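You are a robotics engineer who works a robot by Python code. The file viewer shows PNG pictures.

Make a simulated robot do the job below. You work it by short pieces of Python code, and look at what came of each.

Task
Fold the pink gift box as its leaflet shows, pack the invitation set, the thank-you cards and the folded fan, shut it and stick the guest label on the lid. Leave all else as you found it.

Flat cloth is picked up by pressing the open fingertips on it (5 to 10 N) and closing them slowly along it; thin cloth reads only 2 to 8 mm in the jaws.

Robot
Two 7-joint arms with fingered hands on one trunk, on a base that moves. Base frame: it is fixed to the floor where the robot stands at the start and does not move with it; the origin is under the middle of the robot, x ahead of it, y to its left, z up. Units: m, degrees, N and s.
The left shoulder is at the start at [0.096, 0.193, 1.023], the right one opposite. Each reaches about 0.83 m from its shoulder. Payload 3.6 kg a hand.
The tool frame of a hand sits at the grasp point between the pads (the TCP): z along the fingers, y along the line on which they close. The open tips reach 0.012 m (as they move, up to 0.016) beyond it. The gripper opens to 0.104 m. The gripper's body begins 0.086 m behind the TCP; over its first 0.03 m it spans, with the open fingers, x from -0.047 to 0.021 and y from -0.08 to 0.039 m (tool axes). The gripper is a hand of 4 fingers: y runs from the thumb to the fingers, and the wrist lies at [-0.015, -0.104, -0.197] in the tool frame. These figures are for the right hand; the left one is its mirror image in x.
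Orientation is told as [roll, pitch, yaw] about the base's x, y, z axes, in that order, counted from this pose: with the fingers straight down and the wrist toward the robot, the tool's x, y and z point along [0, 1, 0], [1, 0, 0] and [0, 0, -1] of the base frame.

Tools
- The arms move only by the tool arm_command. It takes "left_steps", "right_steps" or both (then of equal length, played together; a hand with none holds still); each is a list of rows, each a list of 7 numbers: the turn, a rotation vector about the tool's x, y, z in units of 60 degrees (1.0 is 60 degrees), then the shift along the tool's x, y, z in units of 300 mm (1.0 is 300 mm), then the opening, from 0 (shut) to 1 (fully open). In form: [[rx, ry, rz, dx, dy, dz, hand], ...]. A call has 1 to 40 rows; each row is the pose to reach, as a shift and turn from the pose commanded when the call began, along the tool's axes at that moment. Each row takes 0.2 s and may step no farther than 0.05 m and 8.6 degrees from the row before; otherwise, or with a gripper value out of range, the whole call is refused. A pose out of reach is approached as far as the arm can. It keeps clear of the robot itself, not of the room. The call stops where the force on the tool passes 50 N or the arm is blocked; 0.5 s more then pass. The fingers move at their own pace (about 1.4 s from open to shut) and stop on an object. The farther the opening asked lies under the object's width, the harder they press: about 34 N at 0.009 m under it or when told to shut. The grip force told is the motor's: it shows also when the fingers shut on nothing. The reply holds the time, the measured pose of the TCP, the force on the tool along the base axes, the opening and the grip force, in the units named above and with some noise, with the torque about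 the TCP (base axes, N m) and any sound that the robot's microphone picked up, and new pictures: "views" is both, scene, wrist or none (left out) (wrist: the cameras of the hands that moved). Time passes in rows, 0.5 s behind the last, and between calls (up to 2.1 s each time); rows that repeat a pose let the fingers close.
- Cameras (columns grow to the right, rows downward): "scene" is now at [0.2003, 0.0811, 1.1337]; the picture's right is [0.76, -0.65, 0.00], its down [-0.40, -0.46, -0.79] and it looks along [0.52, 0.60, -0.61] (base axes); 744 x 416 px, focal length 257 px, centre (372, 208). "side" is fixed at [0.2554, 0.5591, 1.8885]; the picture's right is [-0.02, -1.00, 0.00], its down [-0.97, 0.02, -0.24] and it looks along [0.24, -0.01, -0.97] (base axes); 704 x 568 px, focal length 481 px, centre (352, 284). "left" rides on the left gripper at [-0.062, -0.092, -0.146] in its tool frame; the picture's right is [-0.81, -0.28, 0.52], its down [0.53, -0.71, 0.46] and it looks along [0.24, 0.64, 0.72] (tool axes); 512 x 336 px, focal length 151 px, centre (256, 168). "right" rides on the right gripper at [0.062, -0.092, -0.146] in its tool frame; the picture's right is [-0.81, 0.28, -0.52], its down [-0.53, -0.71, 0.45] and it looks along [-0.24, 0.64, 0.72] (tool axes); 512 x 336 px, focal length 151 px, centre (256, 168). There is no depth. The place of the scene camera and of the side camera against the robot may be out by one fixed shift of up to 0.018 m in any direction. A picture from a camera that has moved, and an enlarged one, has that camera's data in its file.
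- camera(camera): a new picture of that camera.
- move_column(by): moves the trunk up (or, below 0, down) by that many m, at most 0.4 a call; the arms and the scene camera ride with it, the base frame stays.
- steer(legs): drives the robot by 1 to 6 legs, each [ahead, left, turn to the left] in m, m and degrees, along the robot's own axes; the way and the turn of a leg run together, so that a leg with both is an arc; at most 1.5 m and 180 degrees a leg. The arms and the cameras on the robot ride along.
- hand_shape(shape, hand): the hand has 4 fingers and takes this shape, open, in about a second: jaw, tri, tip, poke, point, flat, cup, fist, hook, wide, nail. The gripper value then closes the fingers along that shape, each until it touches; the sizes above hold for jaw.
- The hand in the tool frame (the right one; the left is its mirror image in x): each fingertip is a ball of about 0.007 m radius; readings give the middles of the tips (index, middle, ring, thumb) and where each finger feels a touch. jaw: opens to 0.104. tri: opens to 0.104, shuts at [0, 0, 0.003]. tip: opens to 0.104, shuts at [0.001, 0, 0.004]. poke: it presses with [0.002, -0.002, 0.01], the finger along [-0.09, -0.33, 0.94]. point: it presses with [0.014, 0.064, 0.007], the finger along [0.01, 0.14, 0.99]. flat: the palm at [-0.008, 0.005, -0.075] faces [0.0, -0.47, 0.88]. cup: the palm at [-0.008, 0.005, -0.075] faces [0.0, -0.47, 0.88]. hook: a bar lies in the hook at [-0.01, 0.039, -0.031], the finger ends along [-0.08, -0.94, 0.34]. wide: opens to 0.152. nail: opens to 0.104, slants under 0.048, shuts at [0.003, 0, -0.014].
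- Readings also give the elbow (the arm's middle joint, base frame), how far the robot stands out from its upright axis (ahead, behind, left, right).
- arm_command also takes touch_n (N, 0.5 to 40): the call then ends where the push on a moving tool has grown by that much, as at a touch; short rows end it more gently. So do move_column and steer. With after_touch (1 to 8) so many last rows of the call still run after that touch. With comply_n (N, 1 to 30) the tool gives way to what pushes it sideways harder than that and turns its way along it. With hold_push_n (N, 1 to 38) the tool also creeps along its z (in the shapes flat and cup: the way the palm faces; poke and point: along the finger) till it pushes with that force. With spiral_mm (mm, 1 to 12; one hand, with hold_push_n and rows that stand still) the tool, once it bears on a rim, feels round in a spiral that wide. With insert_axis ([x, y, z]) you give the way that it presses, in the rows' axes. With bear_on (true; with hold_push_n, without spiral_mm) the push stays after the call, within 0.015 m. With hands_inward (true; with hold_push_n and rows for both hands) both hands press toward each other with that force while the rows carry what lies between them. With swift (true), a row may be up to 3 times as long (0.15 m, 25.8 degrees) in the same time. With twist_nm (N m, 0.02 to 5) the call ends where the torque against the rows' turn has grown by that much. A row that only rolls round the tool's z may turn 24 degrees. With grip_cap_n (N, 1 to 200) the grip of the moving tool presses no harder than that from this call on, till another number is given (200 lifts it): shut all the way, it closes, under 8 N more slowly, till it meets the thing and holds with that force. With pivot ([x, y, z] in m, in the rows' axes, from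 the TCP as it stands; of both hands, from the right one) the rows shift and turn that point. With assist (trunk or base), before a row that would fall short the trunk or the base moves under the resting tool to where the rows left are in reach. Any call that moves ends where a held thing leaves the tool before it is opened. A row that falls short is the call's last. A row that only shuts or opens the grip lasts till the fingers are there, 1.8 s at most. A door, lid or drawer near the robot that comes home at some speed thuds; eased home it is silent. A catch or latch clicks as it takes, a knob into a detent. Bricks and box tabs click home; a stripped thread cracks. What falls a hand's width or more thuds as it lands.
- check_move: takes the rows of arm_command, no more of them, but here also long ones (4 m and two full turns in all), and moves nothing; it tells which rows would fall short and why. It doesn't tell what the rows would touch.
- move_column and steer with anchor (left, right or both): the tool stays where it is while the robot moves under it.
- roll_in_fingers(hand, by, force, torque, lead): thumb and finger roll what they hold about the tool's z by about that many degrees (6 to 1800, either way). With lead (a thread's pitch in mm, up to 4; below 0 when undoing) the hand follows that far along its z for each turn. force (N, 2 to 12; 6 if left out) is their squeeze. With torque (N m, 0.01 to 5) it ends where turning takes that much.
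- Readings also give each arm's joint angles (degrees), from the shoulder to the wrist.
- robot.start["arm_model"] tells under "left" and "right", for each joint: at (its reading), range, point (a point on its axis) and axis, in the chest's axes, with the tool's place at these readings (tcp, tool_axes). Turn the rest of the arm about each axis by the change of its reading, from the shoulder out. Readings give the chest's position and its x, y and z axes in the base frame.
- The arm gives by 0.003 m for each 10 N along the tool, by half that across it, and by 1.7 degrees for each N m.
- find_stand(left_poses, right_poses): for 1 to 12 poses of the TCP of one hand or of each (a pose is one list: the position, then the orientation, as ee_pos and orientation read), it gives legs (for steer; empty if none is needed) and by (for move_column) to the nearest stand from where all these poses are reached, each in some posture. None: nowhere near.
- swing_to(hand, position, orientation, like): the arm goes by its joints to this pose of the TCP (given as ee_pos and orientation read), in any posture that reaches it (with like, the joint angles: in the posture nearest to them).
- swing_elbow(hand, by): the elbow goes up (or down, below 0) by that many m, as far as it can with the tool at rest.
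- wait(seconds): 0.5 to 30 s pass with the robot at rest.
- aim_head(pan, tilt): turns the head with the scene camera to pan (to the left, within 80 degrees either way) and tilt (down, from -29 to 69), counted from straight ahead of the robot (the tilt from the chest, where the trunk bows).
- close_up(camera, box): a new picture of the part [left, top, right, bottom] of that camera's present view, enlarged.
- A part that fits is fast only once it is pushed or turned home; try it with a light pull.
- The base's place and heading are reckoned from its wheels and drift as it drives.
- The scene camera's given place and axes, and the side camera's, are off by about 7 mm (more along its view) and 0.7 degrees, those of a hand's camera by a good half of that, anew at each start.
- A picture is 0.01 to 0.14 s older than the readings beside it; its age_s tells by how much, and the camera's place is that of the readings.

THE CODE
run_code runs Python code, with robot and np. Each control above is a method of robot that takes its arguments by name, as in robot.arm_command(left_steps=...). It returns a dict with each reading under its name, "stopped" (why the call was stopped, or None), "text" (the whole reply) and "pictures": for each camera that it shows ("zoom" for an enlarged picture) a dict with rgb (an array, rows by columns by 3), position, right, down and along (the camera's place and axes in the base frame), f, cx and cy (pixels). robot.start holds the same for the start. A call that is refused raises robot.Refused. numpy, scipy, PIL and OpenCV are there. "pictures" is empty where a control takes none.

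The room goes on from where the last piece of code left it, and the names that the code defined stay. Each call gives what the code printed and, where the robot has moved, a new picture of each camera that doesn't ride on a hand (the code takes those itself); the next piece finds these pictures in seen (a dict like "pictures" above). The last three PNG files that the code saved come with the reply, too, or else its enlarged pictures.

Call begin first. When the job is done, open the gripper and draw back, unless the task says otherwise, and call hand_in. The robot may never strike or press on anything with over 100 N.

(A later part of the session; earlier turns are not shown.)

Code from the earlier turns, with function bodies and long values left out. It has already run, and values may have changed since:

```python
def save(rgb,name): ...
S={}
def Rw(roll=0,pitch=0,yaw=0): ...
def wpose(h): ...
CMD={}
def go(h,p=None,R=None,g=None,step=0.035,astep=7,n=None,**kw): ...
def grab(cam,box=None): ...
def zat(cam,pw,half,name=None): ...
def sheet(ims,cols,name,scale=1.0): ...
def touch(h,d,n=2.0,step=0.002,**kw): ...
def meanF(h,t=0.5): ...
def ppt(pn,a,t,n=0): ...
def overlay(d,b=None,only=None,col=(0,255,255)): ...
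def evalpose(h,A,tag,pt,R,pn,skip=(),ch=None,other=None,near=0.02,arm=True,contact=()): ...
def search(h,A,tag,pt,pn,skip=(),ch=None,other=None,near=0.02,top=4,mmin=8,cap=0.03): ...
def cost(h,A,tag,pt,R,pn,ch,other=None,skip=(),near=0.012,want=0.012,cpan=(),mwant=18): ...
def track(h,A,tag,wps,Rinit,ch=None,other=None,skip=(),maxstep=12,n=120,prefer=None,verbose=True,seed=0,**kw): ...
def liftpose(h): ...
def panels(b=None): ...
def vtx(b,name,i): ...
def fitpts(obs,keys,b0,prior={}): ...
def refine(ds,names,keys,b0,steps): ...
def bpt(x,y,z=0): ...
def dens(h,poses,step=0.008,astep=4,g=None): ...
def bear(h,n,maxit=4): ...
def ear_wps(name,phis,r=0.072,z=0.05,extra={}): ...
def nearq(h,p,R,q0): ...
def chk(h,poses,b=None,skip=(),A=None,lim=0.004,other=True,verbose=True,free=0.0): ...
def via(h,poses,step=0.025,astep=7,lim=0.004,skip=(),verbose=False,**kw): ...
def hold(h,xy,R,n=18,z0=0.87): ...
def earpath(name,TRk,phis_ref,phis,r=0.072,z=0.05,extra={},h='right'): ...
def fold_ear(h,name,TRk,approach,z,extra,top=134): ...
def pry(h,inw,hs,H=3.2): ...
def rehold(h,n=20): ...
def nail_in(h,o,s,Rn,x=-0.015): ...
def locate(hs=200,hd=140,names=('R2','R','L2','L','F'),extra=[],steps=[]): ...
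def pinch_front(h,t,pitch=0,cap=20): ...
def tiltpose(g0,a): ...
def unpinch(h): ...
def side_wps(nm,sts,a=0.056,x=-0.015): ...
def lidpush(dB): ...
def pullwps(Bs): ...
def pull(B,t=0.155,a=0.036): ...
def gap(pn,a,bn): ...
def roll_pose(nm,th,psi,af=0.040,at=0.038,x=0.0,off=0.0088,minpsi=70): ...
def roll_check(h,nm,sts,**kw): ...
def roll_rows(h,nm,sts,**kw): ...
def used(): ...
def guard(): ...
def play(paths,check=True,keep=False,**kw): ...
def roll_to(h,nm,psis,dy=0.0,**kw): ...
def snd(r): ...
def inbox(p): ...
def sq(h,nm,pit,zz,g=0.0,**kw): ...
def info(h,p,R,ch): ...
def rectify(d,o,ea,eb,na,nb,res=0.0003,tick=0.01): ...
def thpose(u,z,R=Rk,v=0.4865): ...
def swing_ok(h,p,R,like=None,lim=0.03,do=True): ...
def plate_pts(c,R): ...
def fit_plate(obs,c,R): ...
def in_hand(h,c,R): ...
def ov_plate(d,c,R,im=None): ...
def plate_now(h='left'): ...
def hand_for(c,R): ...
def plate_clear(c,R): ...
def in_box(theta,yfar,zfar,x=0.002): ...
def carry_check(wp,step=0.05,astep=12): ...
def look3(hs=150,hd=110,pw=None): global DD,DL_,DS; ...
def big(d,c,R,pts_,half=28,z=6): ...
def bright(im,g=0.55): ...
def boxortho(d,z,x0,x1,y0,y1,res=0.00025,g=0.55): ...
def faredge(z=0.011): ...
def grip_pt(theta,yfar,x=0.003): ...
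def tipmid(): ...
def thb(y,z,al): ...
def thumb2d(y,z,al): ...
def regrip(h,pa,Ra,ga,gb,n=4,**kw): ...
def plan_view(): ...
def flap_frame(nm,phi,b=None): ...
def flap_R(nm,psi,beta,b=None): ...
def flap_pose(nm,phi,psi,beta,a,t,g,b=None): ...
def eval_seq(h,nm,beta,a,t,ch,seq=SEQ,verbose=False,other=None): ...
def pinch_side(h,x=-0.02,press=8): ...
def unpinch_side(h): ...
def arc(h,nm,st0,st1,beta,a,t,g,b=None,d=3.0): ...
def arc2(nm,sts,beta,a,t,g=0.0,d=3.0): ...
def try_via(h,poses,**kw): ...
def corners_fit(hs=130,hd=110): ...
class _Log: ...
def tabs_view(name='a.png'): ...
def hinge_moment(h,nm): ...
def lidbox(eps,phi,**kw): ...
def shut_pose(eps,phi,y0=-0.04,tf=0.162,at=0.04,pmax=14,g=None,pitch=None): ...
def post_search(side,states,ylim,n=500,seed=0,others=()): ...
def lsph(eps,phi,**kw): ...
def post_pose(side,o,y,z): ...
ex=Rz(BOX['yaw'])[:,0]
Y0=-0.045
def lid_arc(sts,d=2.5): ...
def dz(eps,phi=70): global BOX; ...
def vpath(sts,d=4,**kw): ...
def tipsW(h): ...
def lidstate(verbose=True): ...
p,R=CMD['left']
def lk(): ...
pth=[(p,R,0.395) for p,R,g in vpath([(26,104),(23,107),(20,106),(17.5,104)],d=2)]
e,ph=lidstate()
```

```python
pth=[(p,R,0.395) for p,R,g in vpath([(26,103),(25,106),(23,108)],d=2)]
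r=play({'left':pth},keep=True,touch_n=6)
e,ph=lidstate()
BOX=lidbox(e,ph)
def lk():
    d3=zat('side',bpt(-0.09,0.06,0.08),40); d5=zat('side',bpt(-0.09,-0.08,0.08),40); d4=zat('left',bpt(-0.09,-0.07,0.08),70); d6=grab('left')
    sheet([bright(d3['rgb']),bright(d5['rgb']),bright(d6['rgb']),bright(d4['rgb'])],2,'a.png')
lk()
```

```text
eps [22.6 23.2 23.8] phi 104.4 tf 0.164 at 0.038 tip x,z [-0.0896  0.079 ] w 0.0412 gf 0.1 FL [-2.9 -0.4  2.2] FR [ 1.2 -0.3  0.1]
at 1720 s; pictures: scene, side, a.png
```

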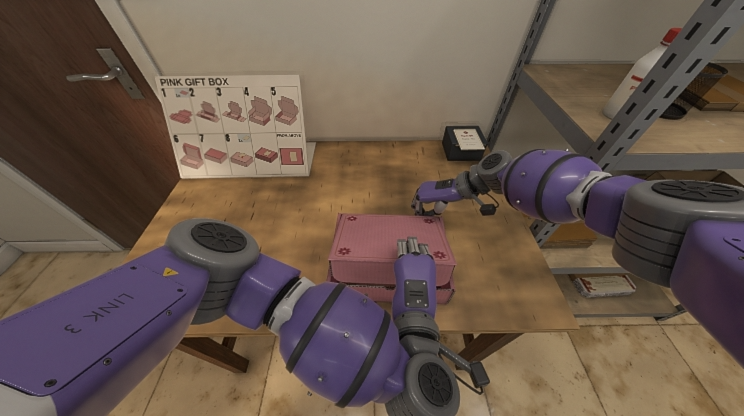

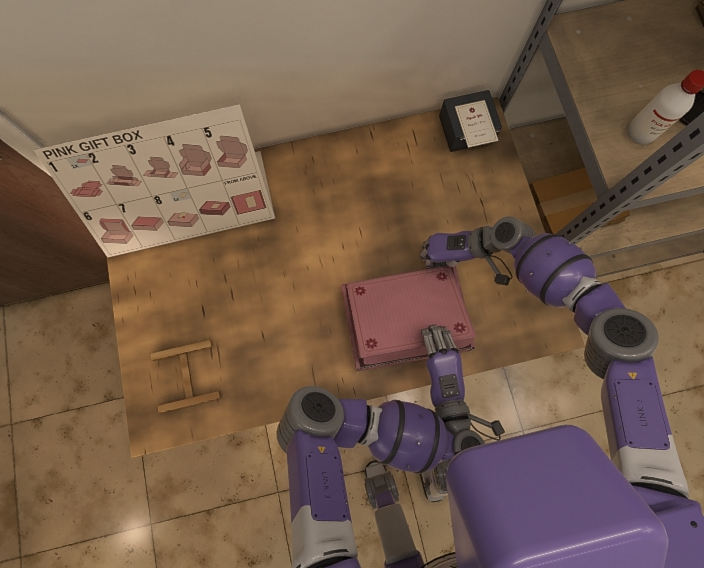

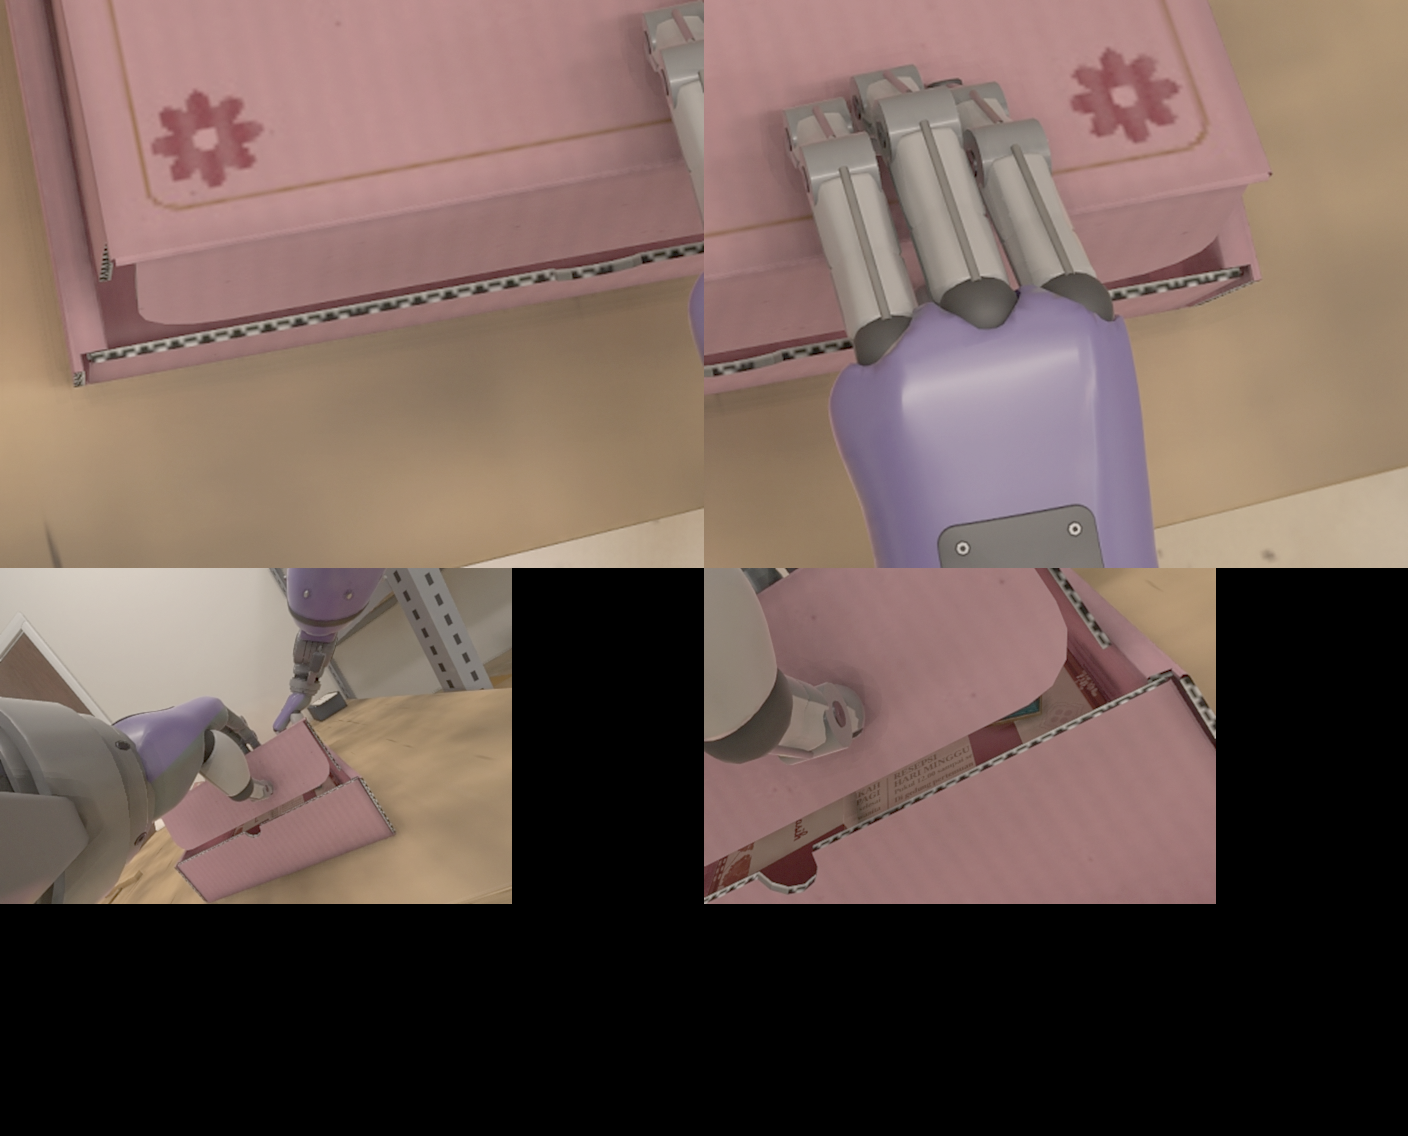

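```python
pth=[(p,R,0.395) for p,R,g in vpath([(23,108),(20,108.5),(16.5,106)],d=2)]
r=play({'left':pth},keep=True,touch_n=6)
e,ph=lidstate()
BOX=lidbox(e,ph)
lk()
```

```text
eps [16.1 16.6 17.2] phi 100.6 tf 0.164 at 0.040 tip x,z [-0.0935  0.058 ] w 0.042 gf 0.1 FL [-1.2  0.1 -0.1] FR [ 0.7 -0.1  0.2]
at 1723 s; pictures: scene, side, a.png
```

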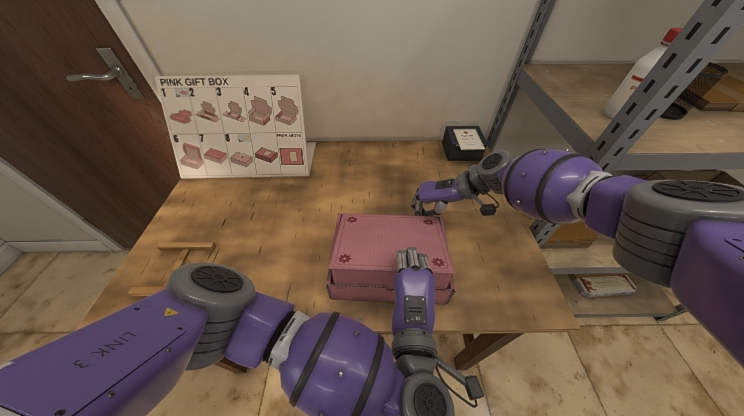

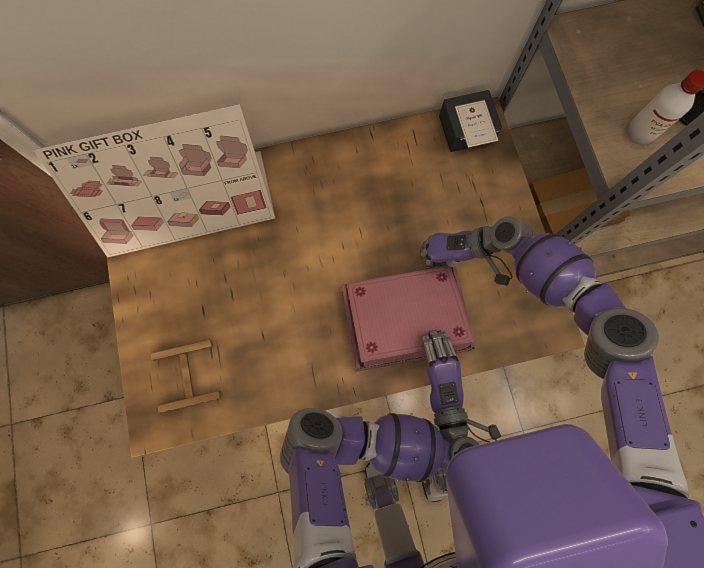

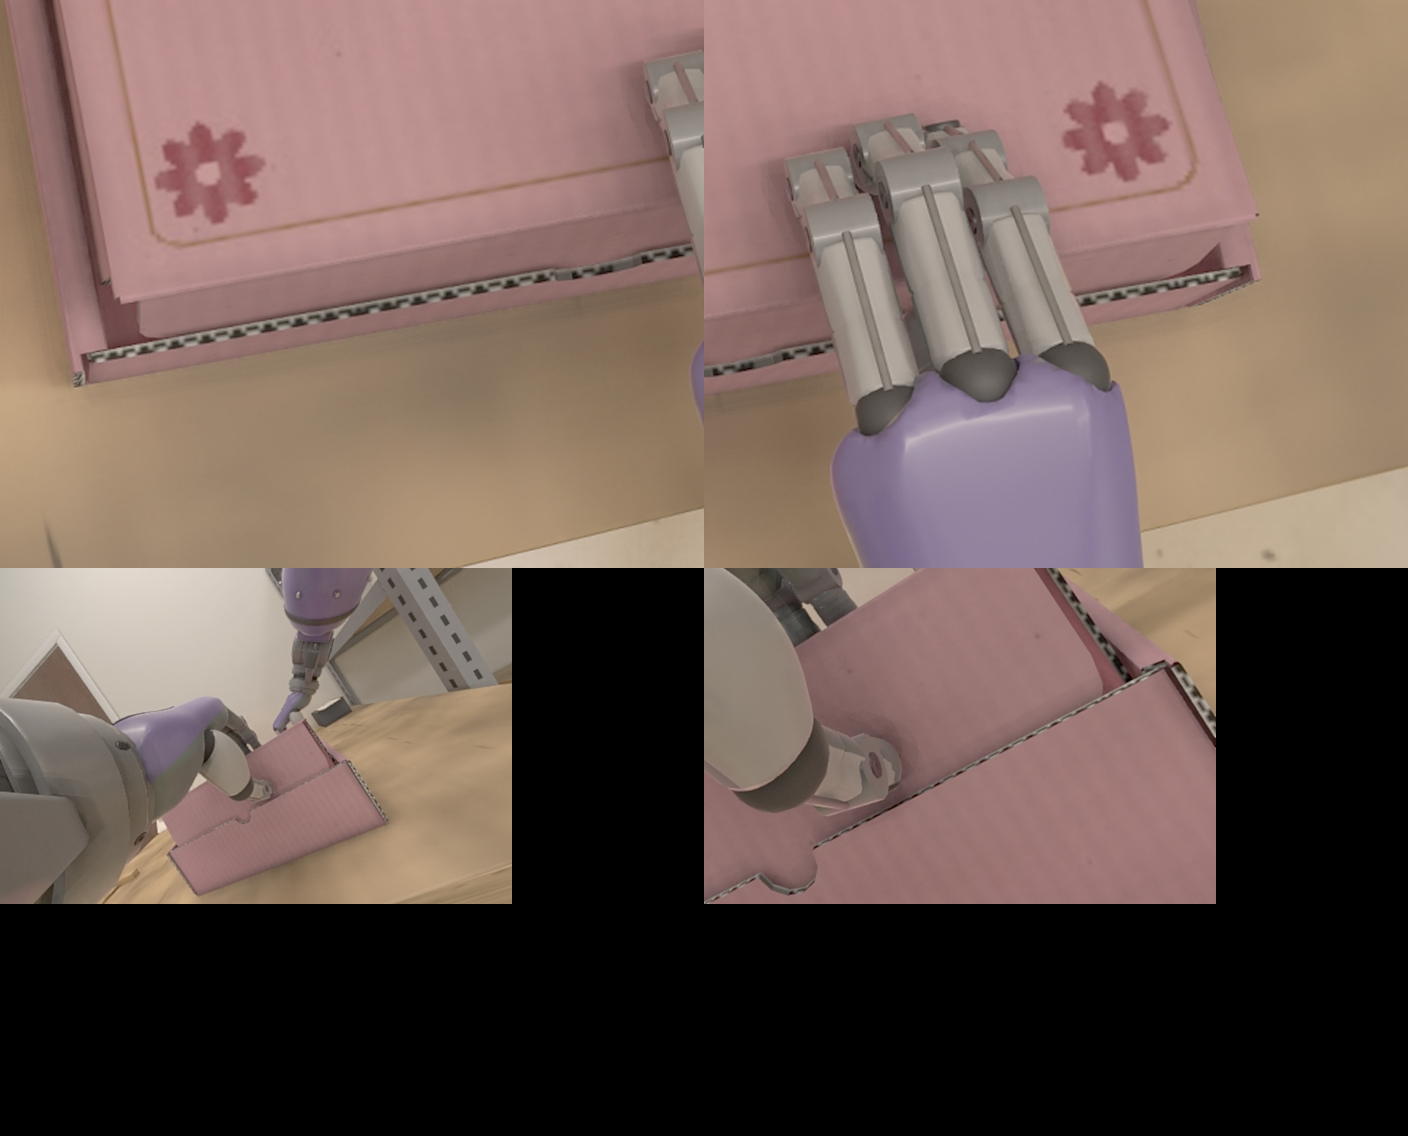

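```python
pth=[shut_pose(16.5,100,y0=Y0,g=g_,pitch=pt) for g_,pt in zip(np.linspace(0.44,0.75,8),np.linspace(-43,-20,8))]
r=play({'left':pth},keep=True,touch_n=8)
print(meanF('left'),meanF('right'),S['left_grip_width'])
pth=[shut_pose(e_,95,y0=Y0,g=0.75,pitch=-20) for e_ in np.linspace(16,6,11)]
r=play({'left':pth},keep=True,touch_n=10)
e,ph=lidstate()
lk()
```

```text
[0.1355 0.2982 0.11  ] [ 0.8549 -0.1628  0.1   ] 0.0786
eps [6.3 6.2 7.5] phi 37.4 tf 0.161 at 0.063 tip x,z [-0.1508  0.0594] w 0.0786 gf 0.0 FL [0.3 0.6 2.3] FR [0.7 0.2 0. ]
at 1730 s; pictures: scene, side, a.png
```

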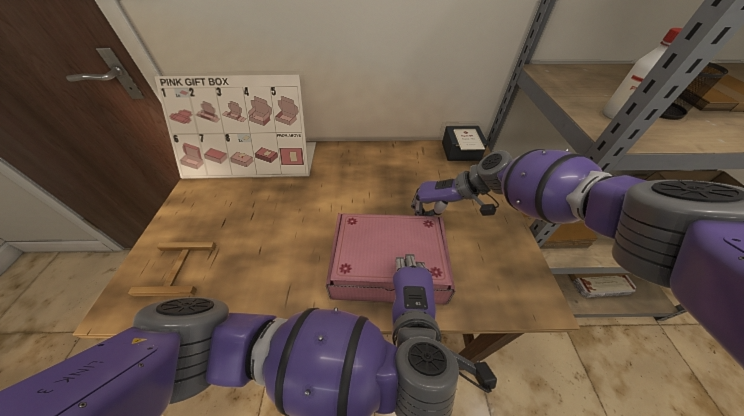

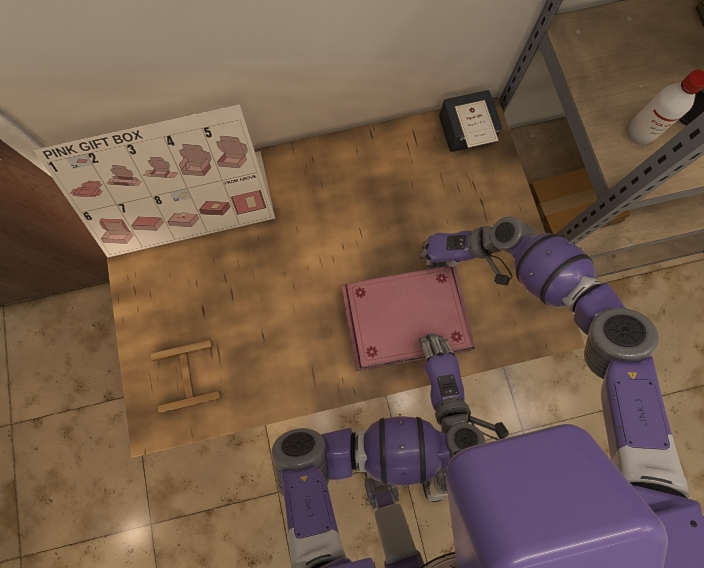

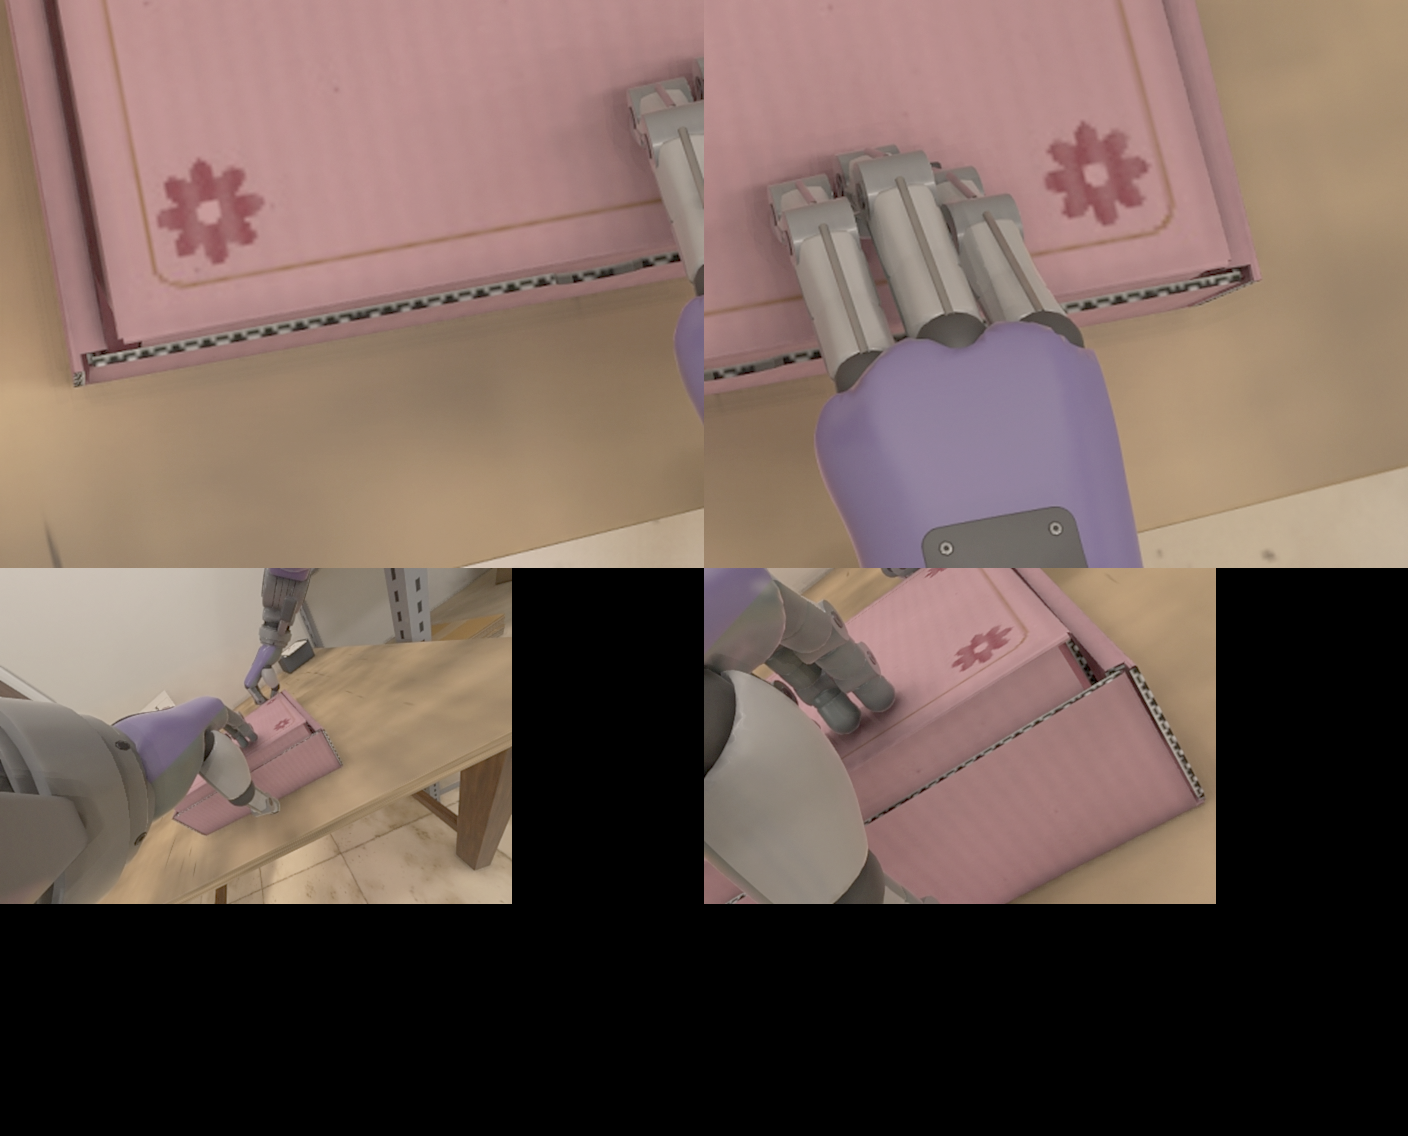

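```python
for e_ in (4.5,3,2,1,0,-0.7,-1.4):
    r=play({'left':dens('left',[shut_pose(e_,95,y0=Y0,g=0.75,pitch=-20)],0.0015,2)},keep=True,touch_n=8)
    F=meanF('left');T=tipsW('left')
    print(e_,F.round(1),'tip z',(T[:3,2]-0.007).round(4))
    if F[2]>8 or r['stopped']: break
lk()
```

```text
4.5 [ 0.3 -0.7  2.2] tip z [0.8494 0.8489 0.853 ]
3 [0.2 0.5 2.7] tip z [0.8452 0.8451 0.8488]
2 [0.  0.2 2.2] tip z [0.8436 0.8435 0.8472]
1 [-0.  -0.5  2.1] tip z [0.8408 0.8407 0.8444]
0 [0.3 0.2 1.8] tip z [0.8381 0.838  0.8417]
-0.7 [ 0.2 -0.2  1.3] tip z [0.8363 0.8358 0.8398]
-1.4 [-0.5  0.4  2.2] tip z [0.8336 0.8336 0.8371]
at 1740 s; pictures: scene, side, a.png
```

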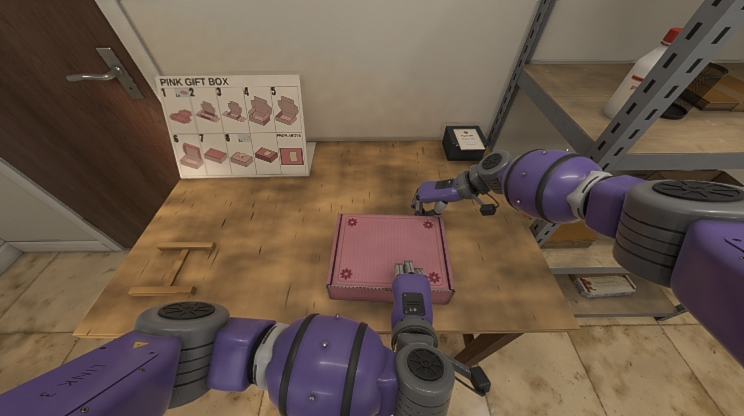

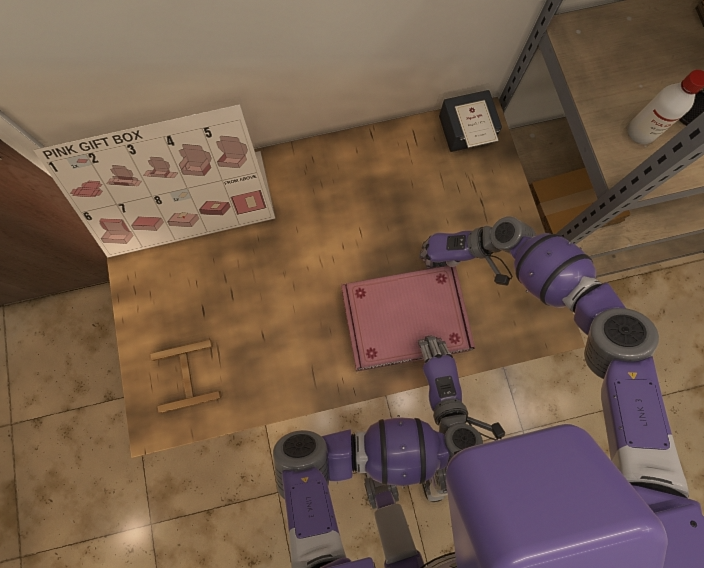

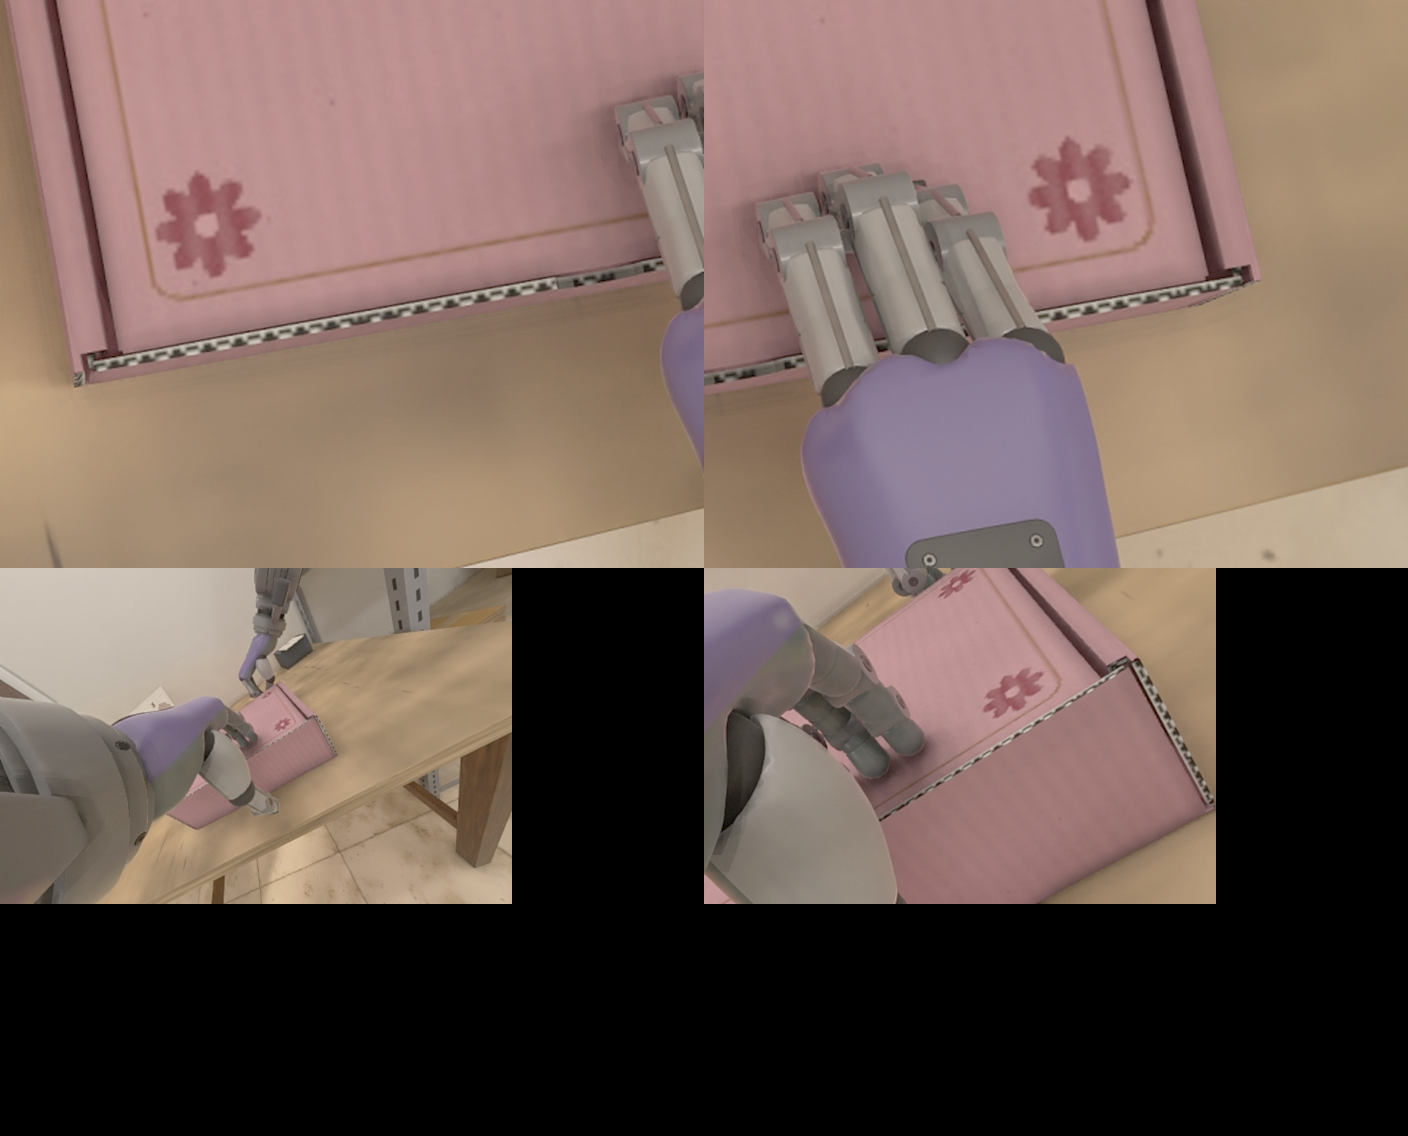

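```python
r=touch('left',[0,0,-0.003],n=3,step=0.001,keep=True)
F=meanF('left');T=tipsW('left');print(F.round(1),'tip z',(T[:3,2]-0.007).round(4))
p,R=wpose('left')
for dz_ in (0.002,0.004,0.007,0.012,0.02):
    r=go('left',p+[0,0,dz_],R,step=0.002,keep=True)
    F=meanF('left');T=tipsW('left');print(dz_,F.round(1),'tip z',(T[:3,2]-0.007).round(4),S.get('left_touch') if 'left_touch' in r else '')
lk()
```

```text
stopped: stopped in row 3 (left hand): the force on the tool changed by as much as was asked; the commanded pose now lies on the row's line, as far along as the tool got
[0.2 0.3 0.9] tip z [0.8341 0.8342 0.8377]
0.002 [ 0.  -0.1  0.2] tip z [0.8348 0.8348 0.8383] 
0.004 [-0.   0.  -0.3] tip z [0.8352 0.8352 0.8387] 
0.007 [ 0.2  0.2 -0.2] tip z [0.8381 0.8381 0.8416] 
0.012 [-0.5  0.1 -0.4] tip z [0.8446 0.8446 0.8481] 
0.02 [-0.   0.3 -0.3] tip z [0.8531 0.8531 0.8566]
at 1748 s; pictures: scene, side, a.png
```

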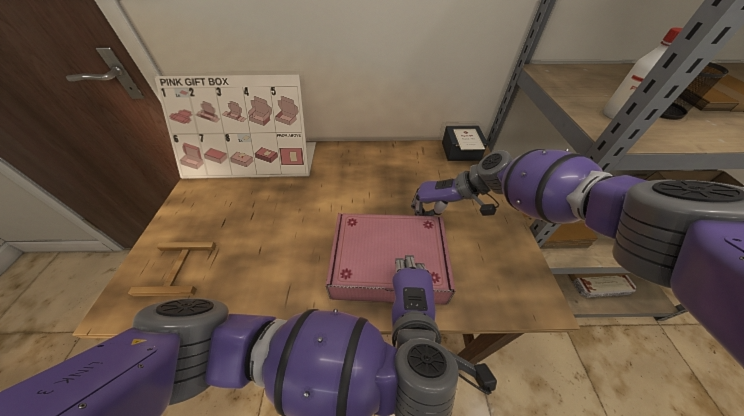

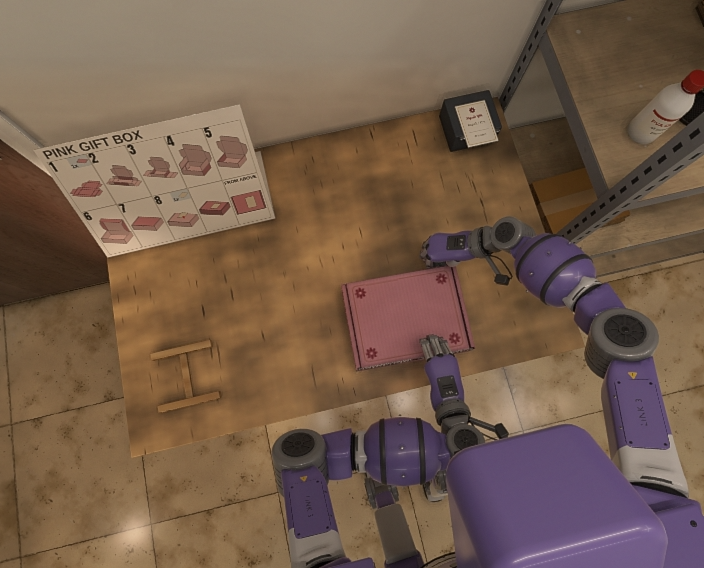

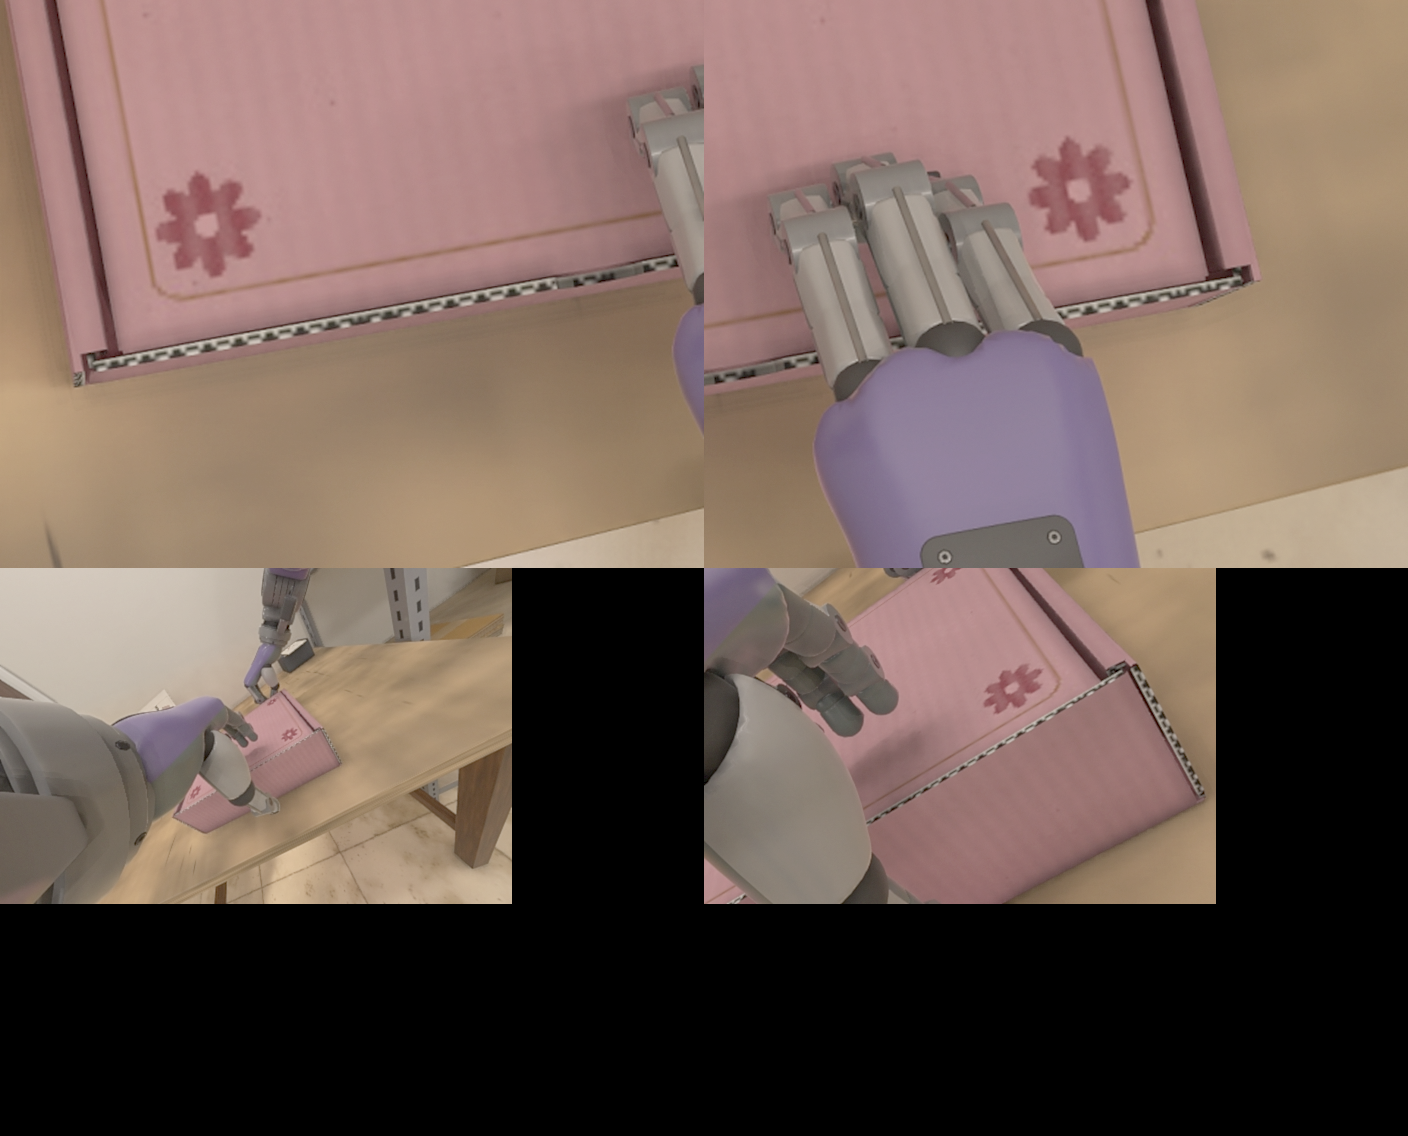

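```python
BOX=lidbox(-1.3,90)
p,R=CMD['left']
try_via('left',[(p+[-0.01,0,0.06],R),(np.array([0.38,0.10,0.98]),Rw(0,-20,-15)),(np.array([0.40,0.24,1.0]),Rw(0,-20,-20))],verbose=True,lim=0.002)
p,R=CMD['right']
go('right',p+0.02*ex,R,step=0.005)
try_via('right',[(p+0.03*ex+[0,-0.01,0.07],R),(np.array([0.56,-0.24,0.95]),Rw(0,-20,50))],verbose=True,lim=0.002)
DL_=zat('side',[0.86,0.33,0.80],48); DD=zat('side',[BOX['u'],BOX['v'],0.83],85); D3=zat('side',[0.93,-0.325,0.84],45); D4=zat('scene',[0.93,-0.325,0.82],35)
sheet([bright(DL_['rgb']),overlay(DD),bright(D3['rgb']),bright(D4['rgb'])],2,'a.png')
```

```text
clear lid:41 F:46 tuck:48
CHECK: left hand would fall short: row 9, 10, 11, 12, 13, 14, 15, 16, 17 (row 9: joint 4 at its end (1 is at the shoulder); short by 0.013 m and 1.0 degrees; another posture of the arm reaches the last pose; with assist the robot looks for a place from which the rows are in reach)
left fingertips at the last pose, as now bent (base frame): [[0.35, 0.685, 1.011], [0.353, 0.702, 1.011], [0.354, 0.719, 1.015], [0.264, 0.703, 0.981]]
no: would fall short
clear DR:20 R2:24 BR:25
at 1751 s; pictures: scene, side, a.png
```

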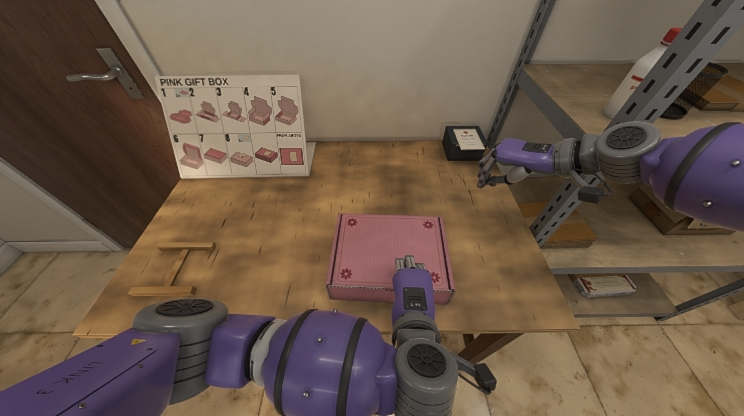

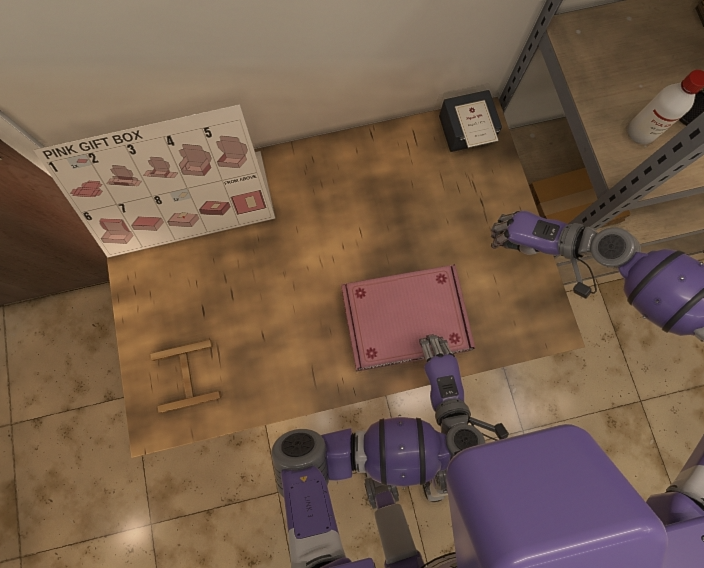

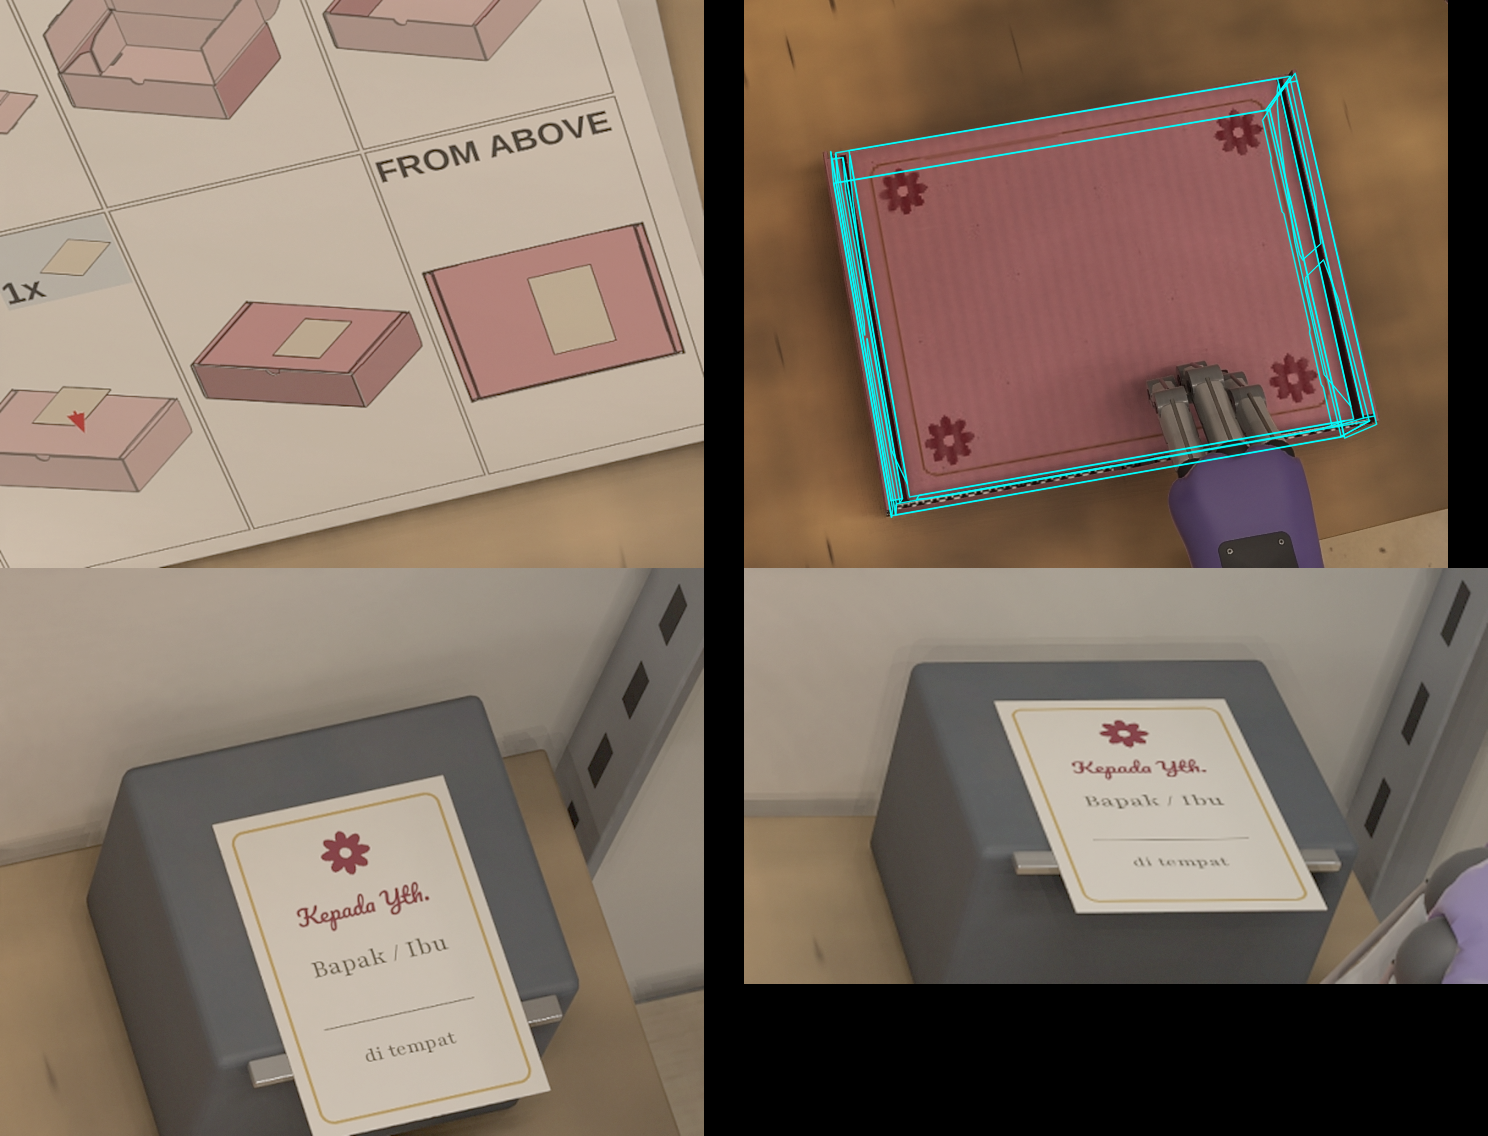

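```python
p,R=CMD['left']
try_via('left',[(p+[-0.0,0,0.05],R),(np.array([0.42,0.06,0.97]),Rw(0,-10,-25)),(np.array([0.47,0.22,1.0]),Rw(0,-10,-35))],verbose=True,lim=0.002)
DL_=grab('side',[222,180,222+56,180+56*568/704]); D3=zat('side',[0.915,-0.325,0.84],45); D4=zat('scene',[0.93,-0.325,0.82],35)
import cv2
save(cv2.resize(bright(DL_['rgb']),None,fx=2,fy=2,interpolation=cv2.INTER_CUBIC),'a.png')
sheet([bright(D3['rgb']),bright(D4['rgb'])],2,'b.png')
```

```text
clear lid:46 F:52 tuck:54
at 1755 s; pictures: scene, side, a.png, b.png
```

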